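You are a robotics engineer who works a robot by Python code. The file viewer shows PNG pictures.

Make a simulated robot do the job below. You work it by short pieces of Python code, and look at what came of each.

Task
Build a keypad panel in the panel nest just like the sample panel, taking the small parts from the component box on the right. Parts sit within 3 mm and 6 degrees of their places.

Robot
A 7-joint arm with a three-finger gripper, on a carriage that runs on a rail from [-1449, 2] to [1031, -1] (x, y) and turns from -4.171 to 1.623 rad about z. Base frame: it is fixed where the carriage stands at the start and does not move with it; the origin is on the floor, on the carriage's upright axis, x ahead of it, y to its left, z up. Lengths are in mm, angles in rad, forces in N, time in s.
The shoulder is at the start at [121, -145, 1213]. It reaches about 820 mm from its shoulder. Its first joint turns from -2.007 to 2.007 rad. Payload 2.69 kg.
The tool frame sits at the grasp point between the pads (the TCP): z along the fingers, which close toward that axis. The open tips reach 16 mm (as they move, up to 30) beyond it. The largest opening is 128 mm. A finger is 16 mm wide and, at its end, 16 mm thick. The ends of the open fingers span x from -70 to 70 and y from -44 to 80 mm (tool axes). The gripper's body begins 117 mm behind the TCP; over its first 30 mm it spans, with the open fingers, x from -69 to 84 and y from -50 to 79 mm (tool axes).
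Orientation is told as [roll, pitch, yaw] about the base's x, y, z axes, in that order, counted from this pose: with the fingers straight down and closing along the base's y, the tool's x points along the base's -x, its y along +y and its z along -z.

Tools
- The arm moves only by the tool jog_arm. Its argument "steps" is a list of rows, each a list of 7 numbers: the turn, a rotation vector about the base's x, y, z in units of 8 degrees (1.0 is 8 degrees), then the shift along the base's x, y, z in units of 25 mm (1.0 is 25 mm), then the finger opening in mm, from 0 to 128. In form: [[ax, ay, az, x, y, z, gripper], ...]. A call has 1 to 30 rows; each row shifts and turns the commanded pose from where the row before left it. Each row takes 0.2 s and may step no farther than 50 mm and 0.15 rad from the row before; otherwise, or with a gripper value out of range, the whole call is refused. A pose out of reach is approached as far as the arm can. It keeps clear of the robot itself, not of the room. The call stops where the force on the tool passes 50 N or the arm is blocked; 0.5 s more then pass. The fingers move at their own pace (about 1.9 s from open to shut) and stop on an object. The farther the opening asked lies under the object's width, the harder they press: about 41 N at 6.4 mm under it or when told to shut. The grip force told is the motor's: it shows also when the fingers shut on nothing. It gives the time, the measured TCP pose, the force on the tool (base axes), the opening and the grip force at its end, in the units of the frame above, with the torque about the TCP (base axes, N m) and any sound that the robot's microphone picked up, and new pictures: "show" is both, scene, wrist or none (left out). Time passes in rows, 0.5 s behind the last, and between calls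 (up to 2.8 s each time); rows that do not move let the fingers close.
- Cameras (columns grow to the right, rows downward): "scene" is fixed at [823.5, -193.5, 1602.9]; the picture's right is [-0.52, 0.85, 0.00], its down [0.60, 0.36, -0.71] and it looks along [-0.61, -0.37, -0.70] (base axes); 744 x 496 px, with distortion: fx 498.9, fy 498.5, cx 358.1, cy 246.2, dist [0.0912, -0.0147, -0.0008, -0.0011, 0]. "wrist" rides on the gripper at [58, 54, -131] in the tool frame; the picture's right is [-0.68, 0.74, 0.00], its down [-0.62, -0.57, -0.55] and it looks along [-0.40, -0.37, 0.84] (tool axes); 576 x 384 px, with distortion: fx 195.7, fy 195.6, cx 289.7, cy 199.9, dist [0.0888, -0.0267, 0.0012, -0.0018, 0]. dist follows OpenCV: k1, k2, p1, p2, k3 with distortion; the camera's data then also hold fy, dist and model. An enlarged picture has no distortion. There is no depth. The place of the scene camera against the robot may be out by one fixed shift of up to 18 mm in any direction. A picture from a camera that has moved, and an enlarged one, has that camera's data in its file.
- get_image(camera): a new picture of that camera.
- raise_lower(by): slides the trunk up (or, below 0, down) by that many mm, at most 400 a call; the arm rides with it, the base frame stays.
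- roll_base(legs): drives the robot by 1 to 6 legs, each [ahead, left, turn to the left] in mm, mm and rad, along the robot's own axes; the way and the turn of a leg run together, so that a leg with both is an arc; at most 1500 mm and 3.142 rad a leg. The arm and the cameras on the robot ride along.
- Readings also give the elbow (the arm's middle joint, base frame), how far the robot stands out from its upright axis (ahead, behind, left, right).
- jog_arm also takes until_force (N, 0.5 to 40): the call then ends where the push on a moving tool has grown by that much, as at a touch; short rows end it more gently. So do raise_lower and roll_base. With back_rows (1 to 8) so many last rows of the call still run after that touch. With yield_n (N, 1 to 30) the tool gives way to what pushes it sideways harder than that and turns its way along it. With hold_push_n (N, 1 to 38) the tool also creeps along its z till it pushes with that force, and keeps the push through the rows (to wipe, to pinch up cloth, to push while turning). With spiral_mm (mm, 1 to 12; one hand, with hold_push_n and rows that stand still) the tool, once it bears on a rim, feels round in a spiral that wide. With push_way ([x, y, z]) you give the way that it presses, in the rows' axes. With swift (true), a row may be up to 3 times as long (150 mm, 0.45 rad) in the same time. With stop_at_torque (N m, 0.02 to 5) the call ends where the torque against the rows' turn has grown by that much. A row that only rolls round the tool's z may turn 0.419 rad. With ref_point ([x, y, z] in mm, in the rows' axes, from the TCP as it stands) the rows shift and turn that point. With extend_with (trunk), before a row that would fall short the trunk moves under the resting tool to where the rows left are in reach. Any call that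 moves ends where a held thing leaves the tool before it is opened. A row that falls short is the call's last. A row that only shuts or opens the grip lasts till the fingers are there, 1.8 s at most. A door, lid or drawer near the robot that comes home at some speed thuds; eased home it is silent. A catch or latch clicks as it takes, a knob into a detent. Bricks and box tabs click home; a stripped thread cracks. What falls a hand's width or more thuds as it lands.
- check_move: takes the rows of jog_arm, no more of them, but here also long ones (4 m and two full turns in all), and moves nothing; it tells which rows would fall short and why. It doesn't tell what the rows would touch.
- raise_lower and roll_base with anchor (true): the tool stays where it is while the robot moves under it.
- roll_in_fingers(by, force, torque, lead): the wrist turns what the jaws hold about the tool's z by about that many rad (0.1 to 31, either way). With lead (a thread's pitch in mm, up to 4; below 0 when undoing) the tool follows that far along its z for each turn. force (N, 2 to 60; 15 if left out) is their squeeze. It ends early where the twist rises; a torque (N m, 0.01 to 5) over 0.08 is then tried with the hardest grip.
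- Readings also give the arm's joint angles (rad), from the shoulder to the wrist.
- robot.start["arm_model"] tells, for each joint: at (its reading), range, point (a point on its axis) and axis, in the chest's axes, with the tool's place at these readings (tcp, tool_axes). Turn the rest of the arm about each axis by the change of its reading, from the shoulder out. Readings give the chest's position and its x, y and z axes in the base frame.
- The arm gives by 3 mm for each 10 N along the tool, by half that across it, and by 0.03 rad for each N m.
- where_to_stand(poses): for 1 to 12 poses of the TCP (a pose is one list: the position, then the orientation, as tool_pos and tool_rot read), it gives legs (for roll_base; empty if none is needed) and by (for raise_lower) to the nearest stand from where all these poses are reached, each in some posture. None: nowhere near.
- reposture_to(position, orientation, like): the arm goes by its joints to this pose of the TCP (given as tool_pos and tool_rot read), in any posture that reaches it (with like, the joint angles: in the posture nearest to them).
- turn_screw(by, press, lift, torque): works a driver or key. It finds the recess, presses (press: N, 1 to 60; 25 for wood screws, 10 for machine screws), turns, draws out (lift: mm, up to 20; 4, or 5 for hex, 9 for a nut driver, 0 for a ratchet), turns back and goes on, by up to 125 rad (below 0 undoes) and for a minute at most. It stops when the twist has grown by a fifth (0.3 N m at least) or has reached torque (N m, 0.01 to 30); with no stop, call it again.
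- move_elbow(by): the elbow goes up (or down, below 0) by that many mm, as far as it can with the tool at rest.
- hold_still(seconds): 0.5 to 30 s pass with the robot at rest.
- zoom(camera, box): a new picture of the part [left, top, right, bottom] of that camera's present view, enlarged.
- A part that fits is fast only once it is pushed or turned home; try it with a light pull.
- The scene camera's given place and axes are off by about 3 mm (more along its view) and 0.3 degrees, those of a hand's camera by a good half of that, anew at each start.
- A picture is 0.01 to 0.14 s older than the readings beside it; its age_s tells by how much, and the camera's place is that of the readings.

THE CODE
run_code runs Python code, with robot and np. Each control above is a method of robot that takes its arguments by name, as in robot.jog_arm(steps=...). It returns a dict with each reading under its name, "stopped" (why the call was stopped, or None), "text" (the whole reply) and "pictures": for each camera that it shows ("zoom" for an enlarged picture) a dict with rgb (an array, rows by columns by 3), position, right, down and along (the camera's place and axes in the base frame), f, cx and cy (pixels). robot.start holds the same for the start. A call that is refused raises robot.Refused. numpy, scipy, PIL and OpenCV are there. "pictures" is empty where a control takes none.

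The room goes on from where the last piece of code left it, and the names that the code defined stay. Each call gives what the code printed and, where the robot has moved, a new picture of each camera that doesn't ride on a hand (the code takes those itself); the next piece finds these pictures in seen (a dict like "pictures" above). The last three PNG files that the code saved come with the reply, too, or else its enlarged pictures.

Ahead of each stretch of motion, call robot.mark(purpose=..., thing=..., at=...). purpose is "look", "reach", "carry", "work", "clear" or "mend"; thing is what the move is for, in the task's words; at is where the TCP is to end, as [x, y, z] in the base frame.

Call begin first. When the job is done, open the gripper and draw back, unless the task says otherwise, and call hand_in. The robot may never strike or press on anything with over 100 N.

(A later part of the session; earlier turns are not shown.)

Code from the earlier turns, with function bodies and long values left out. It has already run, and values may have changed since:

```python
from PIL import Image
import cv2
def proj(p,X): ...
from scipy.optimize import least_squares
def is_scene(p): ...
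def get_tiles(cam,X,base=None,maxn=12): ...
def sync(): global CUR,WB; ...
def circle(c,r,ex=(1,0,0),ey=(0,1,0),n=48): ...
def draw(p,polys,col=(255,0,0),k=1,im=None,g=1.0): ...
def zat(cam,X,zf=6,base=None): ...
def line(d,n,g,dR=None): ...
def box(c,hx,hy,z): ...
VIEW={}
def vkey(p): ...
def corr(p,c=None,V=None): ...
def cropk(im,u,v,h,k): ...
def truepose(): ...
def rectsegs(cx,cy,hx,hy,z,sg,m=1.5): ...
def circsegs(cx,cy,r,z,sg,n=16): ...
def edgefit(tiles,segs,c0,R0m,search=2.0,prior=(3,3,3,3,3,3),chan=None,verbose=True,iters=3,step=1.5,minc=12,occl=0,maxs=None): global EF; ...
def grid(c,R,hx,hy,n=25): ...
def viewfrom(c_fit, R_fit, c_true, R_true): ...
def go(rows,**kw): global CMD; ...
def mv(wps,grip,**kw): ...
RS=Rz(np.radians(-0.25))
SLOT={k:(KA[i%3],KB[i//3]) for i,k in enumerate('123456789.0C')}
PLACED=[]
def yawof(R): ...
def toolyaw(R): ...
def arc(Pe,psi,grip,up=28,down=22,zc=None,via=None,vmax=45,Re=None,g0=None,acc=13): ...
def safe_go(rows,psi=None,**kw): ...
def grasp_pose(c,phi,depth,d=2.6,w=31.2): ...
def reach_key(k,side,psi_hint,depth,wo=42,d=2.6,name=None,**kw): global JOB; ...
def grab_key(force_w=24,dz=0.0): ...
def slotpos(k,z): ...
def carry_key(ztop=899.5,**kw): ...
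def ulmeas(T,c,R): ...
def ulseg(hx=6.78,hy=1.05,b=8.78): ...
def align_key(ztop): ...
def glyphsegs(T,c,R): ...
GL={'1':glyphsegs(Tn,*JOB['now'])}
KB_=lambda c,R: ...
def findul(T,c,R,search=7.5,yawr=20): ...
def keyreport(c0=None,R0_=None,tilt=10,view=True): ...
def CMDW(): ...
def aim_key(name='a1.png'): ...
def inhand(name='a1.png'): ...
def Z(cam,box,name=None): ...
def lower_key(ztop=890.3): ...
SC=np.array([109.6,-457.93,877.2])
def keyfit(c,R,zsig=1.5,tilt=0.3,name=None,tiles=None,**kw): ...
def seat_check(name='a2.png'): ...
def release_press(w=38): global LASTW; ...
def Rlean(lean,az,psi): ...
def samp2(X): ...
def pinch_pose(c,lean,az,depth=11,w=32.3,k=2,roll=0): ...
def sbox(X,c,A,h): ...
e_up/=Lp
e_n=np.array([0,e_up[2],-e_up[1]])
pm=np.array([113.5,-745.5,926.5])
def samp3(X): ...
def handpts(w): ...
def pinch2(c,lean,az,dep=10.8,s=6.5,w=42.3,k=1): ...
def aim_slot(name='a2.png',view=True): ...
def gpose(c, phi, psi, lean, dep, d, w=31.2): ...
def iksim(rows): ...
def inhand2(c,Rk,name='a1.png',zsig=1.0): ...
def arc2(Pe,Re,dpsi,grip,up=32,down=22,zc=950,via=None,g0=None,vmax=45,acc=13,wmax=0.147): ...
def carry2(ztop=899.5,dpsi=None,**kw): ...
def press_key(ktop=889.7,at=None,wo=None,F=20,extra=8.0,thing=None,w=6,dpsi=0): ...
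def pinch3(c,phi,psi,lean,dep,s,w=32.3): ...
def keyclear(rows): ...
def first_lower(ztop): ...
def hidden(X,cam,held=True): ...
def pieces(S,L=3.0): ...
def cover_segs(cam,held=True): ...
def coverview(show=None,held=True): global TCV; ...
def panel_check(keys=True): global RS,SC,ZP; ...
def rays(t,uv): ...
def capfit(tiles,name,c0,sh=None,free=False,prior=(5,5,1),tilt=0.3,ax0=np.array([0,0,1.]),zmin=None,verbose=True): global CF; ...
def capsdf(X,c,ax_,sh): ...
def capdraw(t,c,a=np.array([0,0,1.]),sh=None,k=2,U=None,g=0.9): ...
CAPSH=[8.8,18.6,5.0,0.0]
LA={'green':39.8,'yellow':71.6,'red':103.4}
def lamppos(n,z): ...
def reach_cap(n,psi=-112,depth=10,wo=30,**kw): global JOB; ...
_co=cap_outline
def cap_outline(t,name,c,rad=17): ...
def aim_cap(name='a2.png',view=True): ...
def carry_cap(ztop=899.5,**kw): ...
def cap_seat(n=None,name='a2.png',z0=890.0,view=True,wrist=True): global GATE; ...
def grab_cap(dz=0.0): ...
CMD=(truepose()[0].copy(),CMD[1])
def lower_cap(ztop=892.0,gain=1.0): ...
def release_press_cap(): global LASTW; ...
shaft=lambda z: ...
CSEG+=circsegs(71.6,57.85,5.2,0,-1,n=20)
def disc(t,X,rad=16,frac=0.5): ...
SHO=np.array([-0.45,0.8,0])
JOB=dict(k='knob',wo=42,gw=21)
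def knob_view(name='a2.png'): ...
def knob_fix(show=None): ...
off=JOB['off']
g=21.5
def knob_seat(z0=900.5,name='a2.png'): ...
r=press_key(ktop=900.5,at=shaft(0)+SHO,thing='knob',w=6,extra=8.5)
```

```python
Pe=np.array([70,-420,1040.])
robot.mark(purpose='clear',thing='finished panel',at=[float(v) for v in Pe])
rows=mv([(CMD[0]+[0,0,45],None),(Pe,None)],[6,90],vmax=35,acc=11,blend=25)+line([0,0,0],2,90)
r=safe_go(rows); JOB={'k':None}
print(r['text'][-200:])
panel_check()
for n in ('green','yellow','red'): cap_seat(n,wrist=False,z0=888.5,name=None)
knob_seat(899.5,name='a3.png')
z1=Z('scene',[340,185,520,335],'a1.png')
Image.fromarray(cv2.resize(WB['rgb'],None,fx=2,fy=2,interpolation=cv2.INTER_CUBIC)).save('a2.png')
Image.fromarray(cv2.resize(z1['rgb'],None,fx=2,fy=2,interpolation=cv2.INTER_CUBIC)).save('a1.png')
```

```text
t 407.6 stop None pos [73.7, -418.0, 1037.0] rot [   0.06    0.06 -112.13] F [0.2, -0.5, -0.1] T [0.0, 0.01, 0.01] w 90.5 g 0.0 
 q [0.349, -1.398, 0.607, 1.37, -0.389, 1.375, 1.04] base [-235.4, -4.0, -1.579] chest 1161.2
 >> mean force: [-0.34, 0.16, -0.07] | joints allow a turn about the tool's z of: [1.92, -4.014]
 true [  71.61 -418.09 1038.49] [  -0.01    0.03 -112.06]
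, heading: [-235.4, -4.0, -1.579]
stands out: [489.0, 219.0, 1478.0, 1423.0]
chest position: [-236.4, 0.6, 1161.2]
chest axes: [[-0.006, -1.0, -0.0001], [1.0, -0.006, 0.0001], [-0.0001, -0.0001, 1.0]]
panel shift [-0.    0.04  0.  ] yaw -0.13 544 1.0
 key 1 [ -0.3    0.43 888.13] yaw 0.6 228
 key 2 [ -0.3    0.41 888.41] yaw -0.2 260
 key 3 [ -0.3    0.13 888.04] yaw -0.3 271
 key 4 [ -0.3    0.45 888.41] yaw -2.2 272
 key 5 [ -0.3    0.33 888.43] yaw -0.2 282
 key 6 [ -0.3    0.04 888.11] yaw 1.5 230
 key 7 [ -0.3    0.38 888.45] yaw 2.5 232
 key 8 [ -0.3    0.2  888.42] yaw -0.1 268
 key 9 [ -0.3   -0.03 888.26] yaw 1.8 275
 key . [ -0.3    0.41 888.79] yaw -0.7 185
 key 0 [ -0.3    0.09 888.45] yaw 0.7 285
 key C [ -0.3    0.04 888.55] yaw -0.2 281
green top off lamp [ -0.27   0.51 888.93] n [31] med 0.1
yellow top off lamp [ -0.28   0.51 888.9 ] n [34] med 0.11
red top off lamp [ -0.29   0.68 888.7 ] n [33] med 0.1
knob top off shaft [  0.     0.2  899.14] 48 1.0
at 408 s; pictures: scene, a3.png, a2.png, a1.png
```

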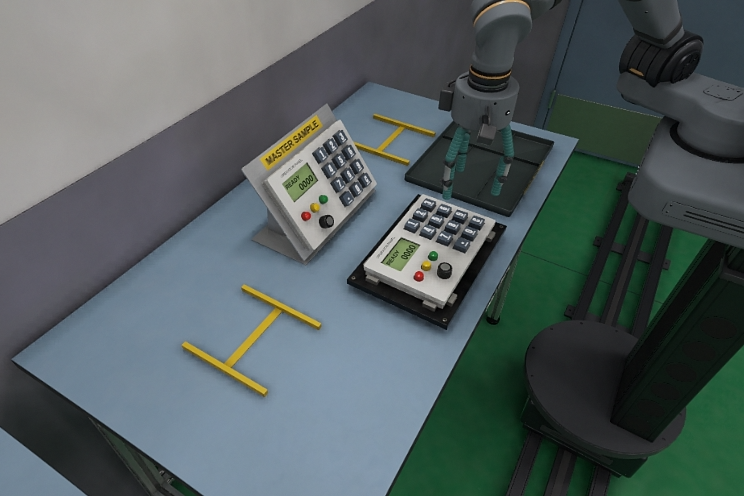

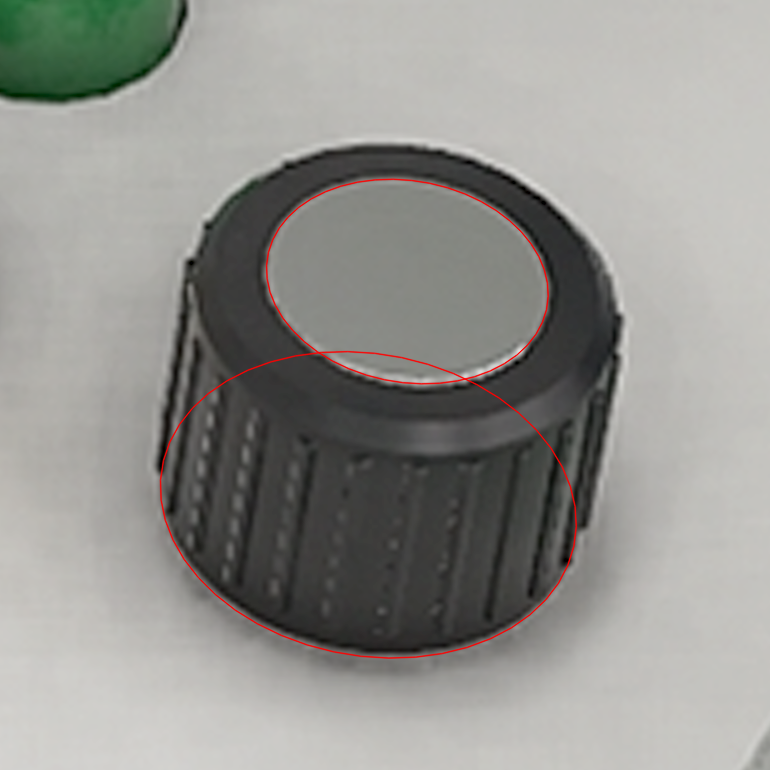

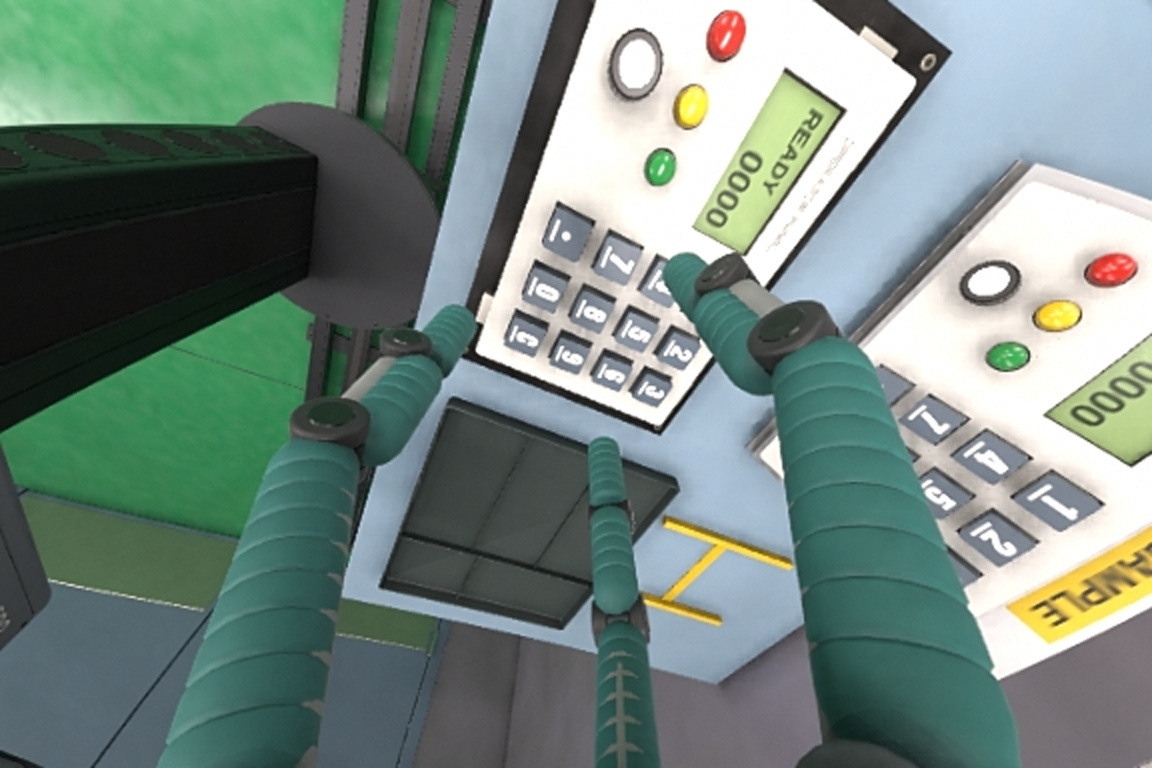

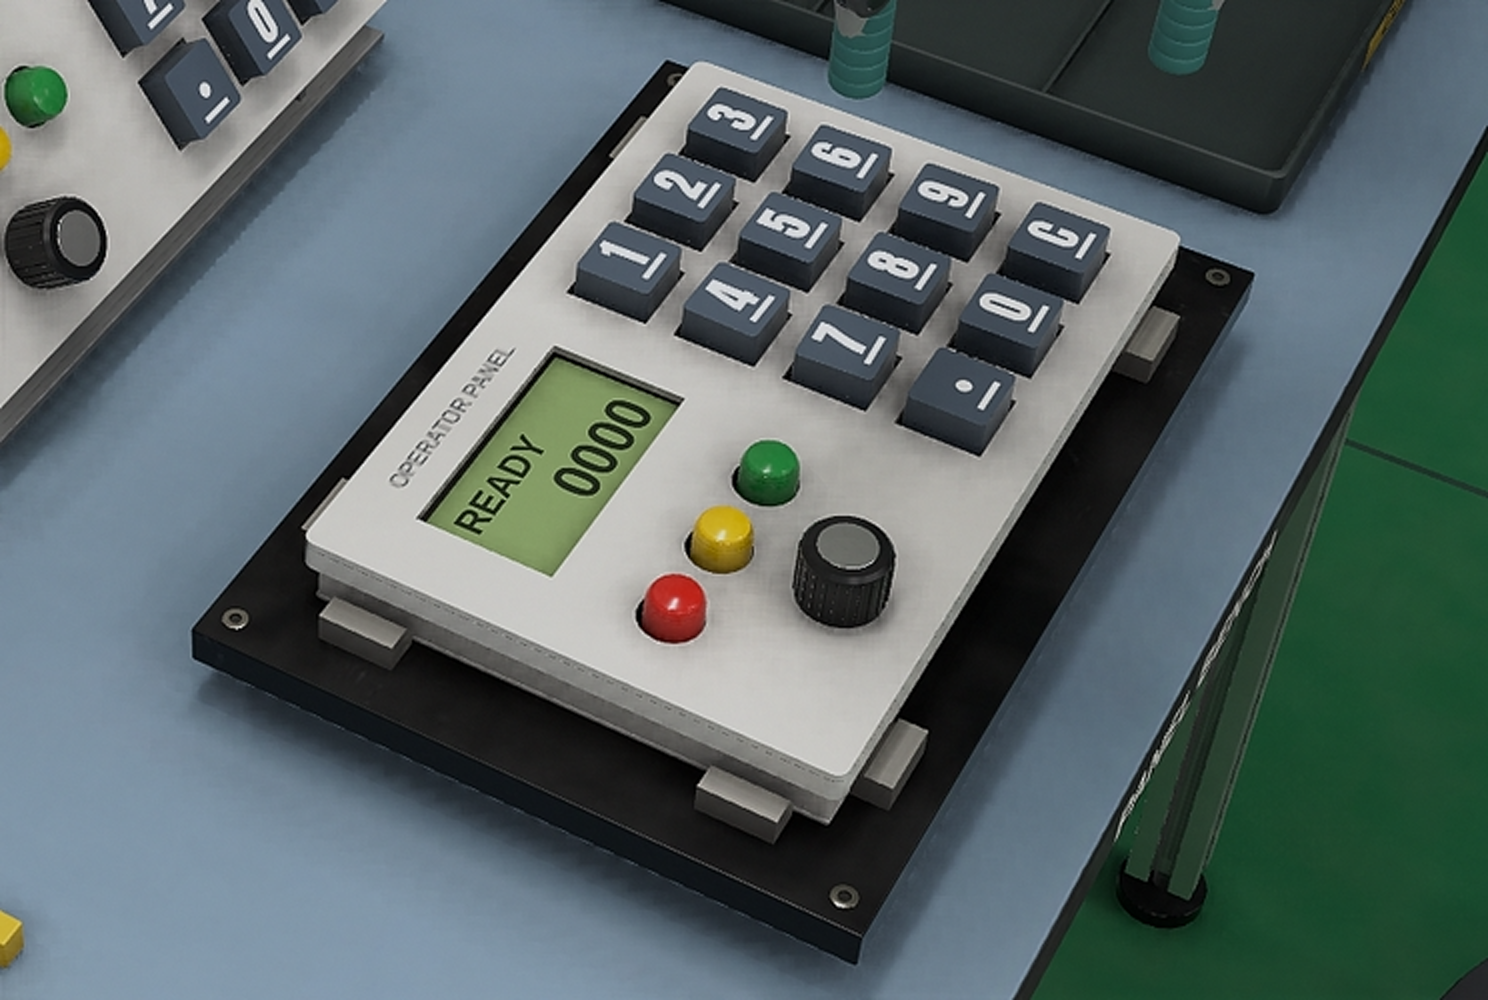

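```python
for i in range(3):
    for n in ('green','yellow','red'): cap_seat(n,wrist=False,z0=888.5,name=None)
ts=zat('scene',lamppos('yellow',885)); u,v=proj(corr(ts),lamppos('yellow',885))[0]
Lh=[circle(lamppos(n,877.2),10) for n in LA]
Image.fromarray(cropk(draw(ts,Lh,k=5,g=0.9),u,v,115,5)).save('a1.png')
VIEW.pop(vkey(WB),None)
tw=[zat('wrist',lamppos(n,885),6) for n in LA]
Image.fromarray(np.hstack([draw(t_,Lh,k=2,g=1.3)[134:634,326:826] for t_ in tw])).save('a2.png'); print(corr(WB)['position'])
```

```text
green top off lamp [ -0.27   0.51 888.92] n [31] med 0.09
yellow top off lamp [ -0.27   0.51 888.9 ] n [33] med 0.1
red top off lamp [ -0.29   0.68 888.7 ] n [33] med 0.11
green top off lamp [ -0.27   0.49 888.9 ] n [31] med 0.11
yellow top off lamp [ -0.27   0.51 888.9 ] n [33] med 0.1
red top off lamp [ -0.28   0.67 888.71] n [34] med 0.1
green top off lamp [ -0.27   0.48 888.9 ] n [31] med 0.1
yellow top off lamp [ -0.27   0.51 888.9 ] n [33] med 0.1
red top off lamp [ -0.29   0.68 888.7 ] n [33] med 0.1
[ 141.95 -383.44 1167.2 ]
at 408 s; pictures: a1.png, a2.png
```

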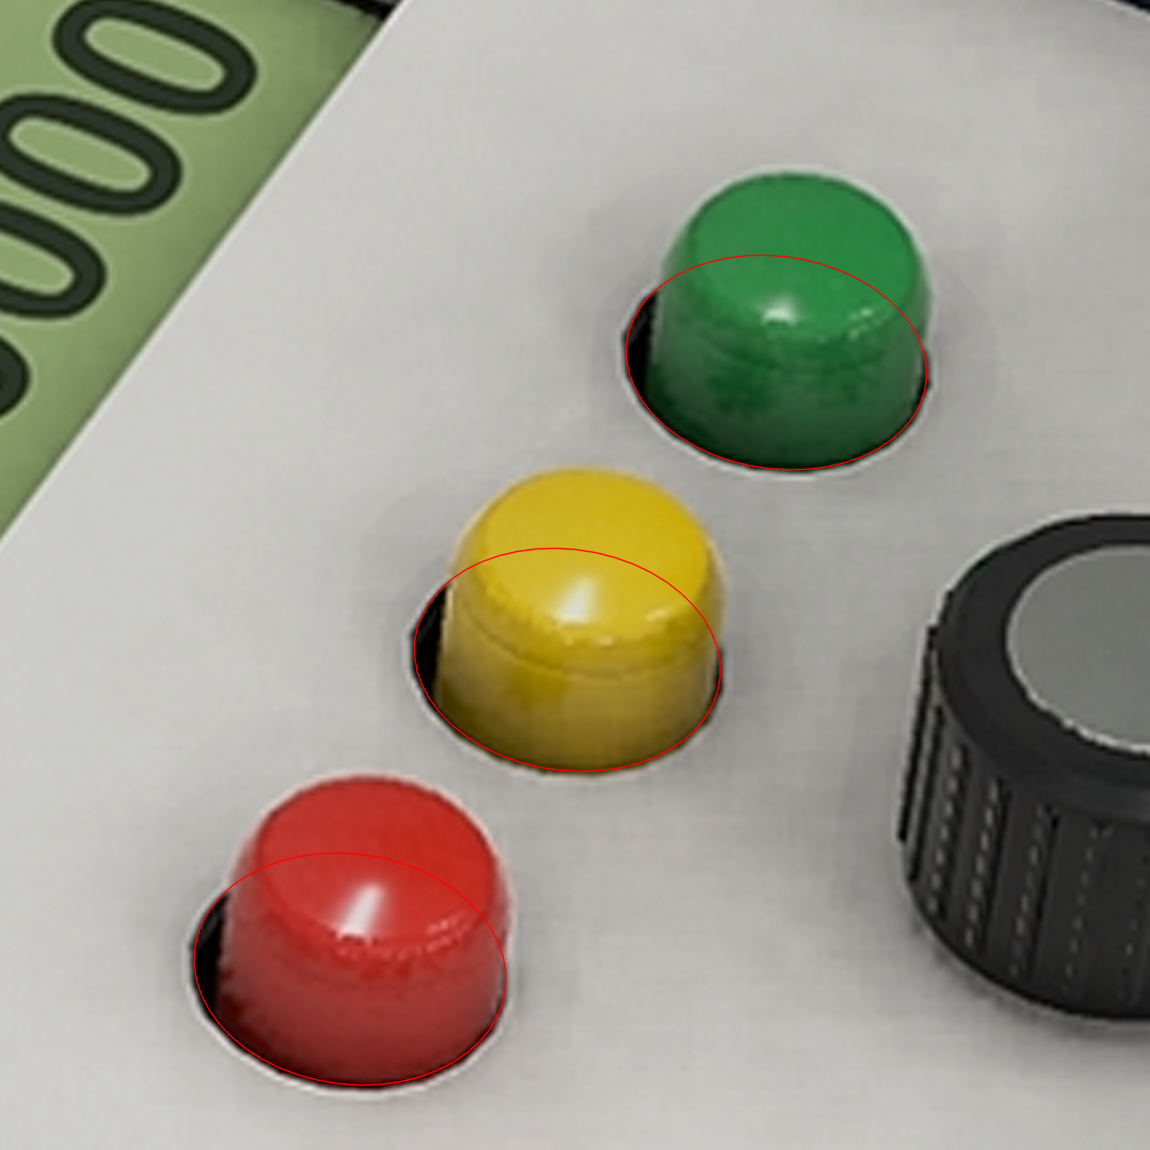

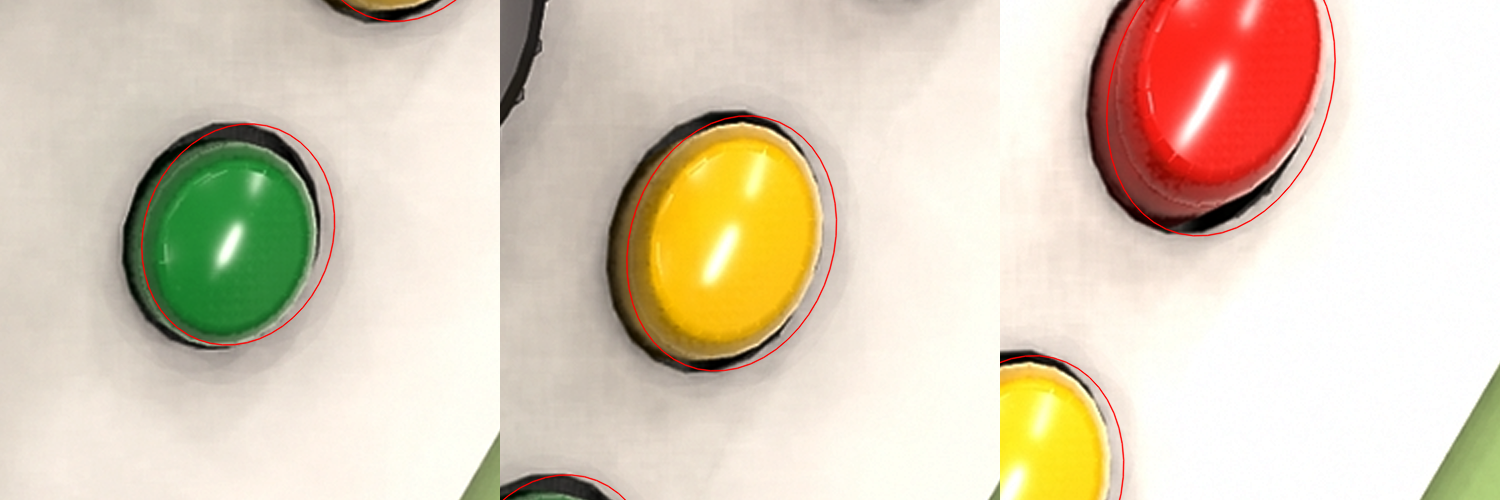

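```python
# fix the hand view on the built panel, then fit the sample's cover, keys, caps and knob
S=cover_segs(corr(WB)['position'],False); TCV=get_tiles('wrist',grid(SC,RS,134,89),WB,maxn=7)
c,R=edgefit(TCV,S,SC,RS,search=4,occl=1,step=3,iters=4,prior=(2,2,1.5,0.2,0.2,0.3),minc=20); viewfrom(c,R,SC,RS)
def heights(C0,Rp,keys,label):
    out={}
    for k in keys:
        c=C0+Rp@np.array([*SLOT[k],11.2]); T=[zat('wrist',c,6),zat('scene',c)]
        c2,R2=edgefit(T,GL[k]+rectsegs(0,0,12.87,12.87,0,0,m=2.5),c,Rp,search=1.6,prior=(2,2,2,0.3,0.3,2),iters=4,minc=8,step=0.8,verbose=False); print(label,k,Rp.T@(c2-c)+[0,0,11.2],EF['n'],round(EF['inl'],2))
    c=C0+Rp@np.array([71.6,57.85,22.2]); T=[zat('wrist',c,6),zat('scene',c)]
    c2,R2=edgefit(T,circsegs(0,0,8.87,0,1,n=48),c,Rp,search=2.0,prior=(2,2,2,0.05,0.05,0.05),iters=4,minc=12,verbose=False); print(label,'knob',Rp.T@(c2-c)+[0,0,22.2],EF['n'],round(EF['inl'],2))
    for n in LA:
        c=C0+Rp@np.array([LA[n],20,11.5]); T=[zat('wrist',c,6),zat('scene',c)]; up=Rp[:,2]; Rs=[]; ss=np.arange(-22,22,0.2)
        for t_ in T:
            u=_co(t_,n,c+[0,0,9]-4*up,15); p,d=rays(t_,u); hit=p+(((C0-p)@up)/(d@up))[:,None]*d; keep=np.linalg.norm(hit-(c-11.5*up),axis=1)>(11 if is_scene(t_) else 0); Rs.append((p,d[keep]))
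        def res(x): return np.r_[np.concatenate([capsdf(p+(((c-9*up-p)@d.T)[:,None]+ss)[...,None]*d[:,None],c+Rp@x,up,CAPSH).min(1) for p,d in Rs])/0.25,x/3]
        s=least_squares(res,np.zeros(3),loss='cauchy'); print(label,n,s.x+[0,0,11.5],[len(d) for p,d in Rs])
heights(SC,RS,'.78','built')
Rp0=np.c_[[1,0,0],-e_up,e_n]; print(np.linalg.det(Rp0))
C0=pm-16*e_up+27*e_n
ts=[zat('scene',C0+Rp0@np.array([a,0,0]),5) for a in (-60,60)]
Image.fromarray(draw(zat('scene',C0,4),[C0+box((0,0),132.7,87.8,0)@Rp0.T,C0+box((63.7,-39.8),43.9,22.9,0)@Rp0.T],k=2,g=0.9)).save('a1.png')
```

```text
edgefit n 276 med 0.14 inl 0.96 c [ 108.53 -456.12  878.67] rpy [-0.12 -0.08 -0.09] sd [0.13 0.05 0.12 0.14 0.13 0.04]
view [ 1.5  -2.61 -1.36  2.15  1.38 -0.82]
built . [-0.58 -0.01 11.06] 335 1.0
built 7 [-0.16  0.1  11.39] 465 1.0
built 8 [-0.01 -0.11 11.38] 506 1.0
built knob [-0.35  0.34 21.99] 92 0.98
built green [-0.83  0.41 11.31] [121, 34]
built yellow [-0.33  0.52 11.59] [162, 36]
built red [-0.19  0.72 11.59] [195, 35]
1.0000000000000002
at 408 s; pictures: a1.png
```

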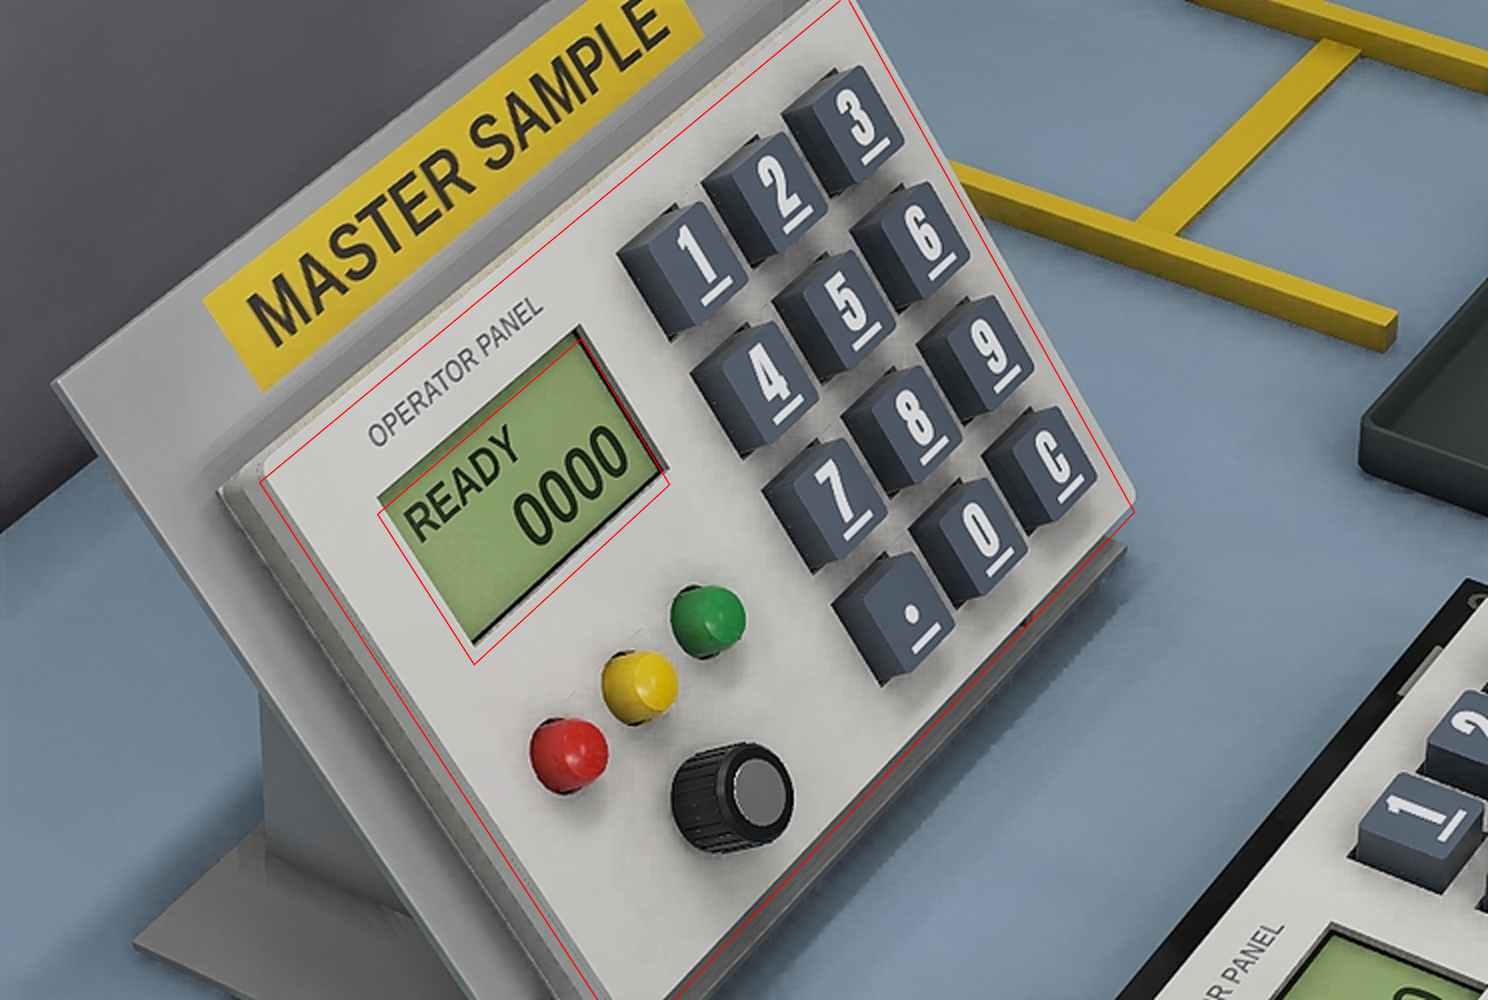

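```python
S=[s_ for s_ in CSEG[:8]]
S=pieces(CSEG[:4]+[s_ for s_ in CSEG if np.linalg.norm(np.array(s_[0])-np.array(s_[1]))>150],3)
C1=C0+Rp0@np.array([0,-3.5,1.5])
Tsm=[zat('scene',C0,4)]+[zat('wrist',C0+Rp0@np.array(p),4) for p in [(70,-40,0),(100,55,0),(0,-70,0)]]
C2,R2=edgefit(Tsm,S,C1,Rp0,search=4,occl=1,step=3,iters=5,prior=(4,4,4,2,2,2),minc=12)
C2,R2=edgefit(Tsm,S,C2,R2,search=1.5,occl=1,step=3,iters=3,prior=(4,4,4,2,2,2),minc=12)
Image.fromarray(draw(Tsm[0],[C2+box((0,0),132.7,87.8,0)@R2.T,C2+box((63.7,-39.8),43.9,22.9,0)@R2.T]+[C2+box(SLOT[k],12.87,12.87,11.3)@R2.T for k in SLOT]+[circle(C2+R2@np.array([71.6,57.85,22]),8.87,R2[:,0],R2[:,1])],k=2,g=0.9)).save('a1.png')
heights(C2,R2,'147','sample')
```

```text
edgefit n 248 med 0.4 inl 1.0 c [ 110.25 -715.58  929.94] rpy [-55.6    0.09  -0.1 ] sd [0.11 0.11 0.1  0.18 0.07 0.07]
edgefit n 236 med 0.37 inl 1.0 c [ 110.27 -715.58  929.9 ] rpy [-55.69   0.06  -0.09] sd [0.11 0.12 0.1  0.19 0.07 0.07]
sample 1 [ 0.47  0.06 11.42] 321 1.0
sample 4 [ 0.25 -0.32 11.35] 485 0.98
sample 7 [ 0.15 -0.64 11.63] 443 0.98
sample knob [-0.04 -0.61 23.09] 92 0.99
sample green [-0.78 -0.93 11.86] [131, 31]
sample yellow [-0.05 -0.57 12.44] [168, 32]
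sample red [-0.05 -0.64 12.26] [184, 32]
at 408 s; pictures: a1.png
```

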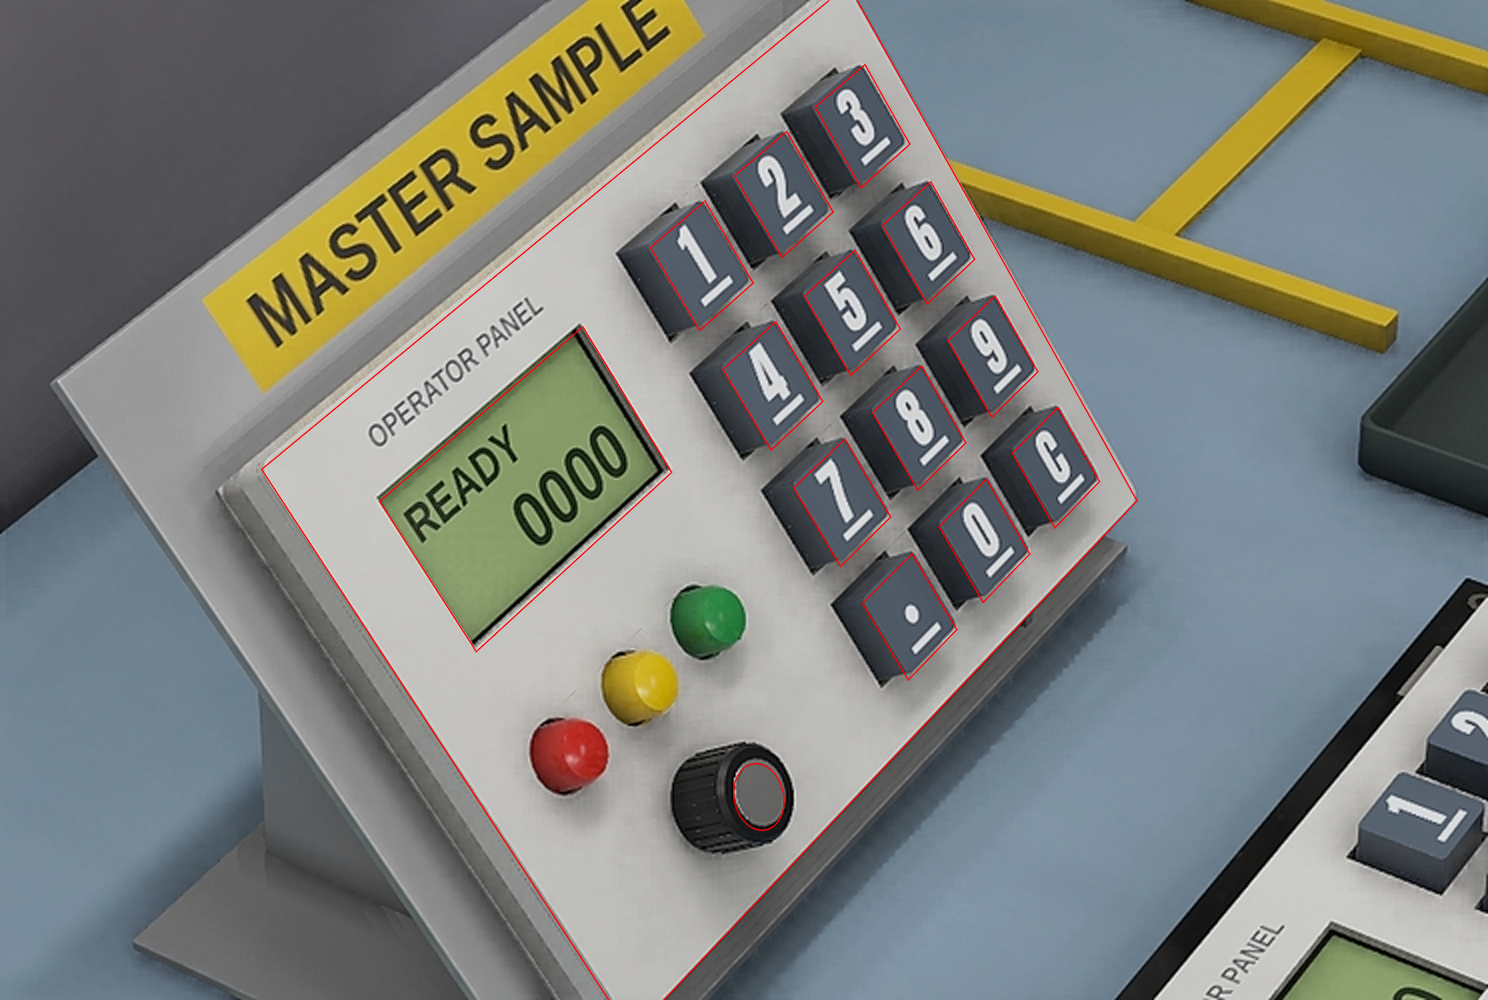

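Request:
hand_in()

```text
Handed in.
```

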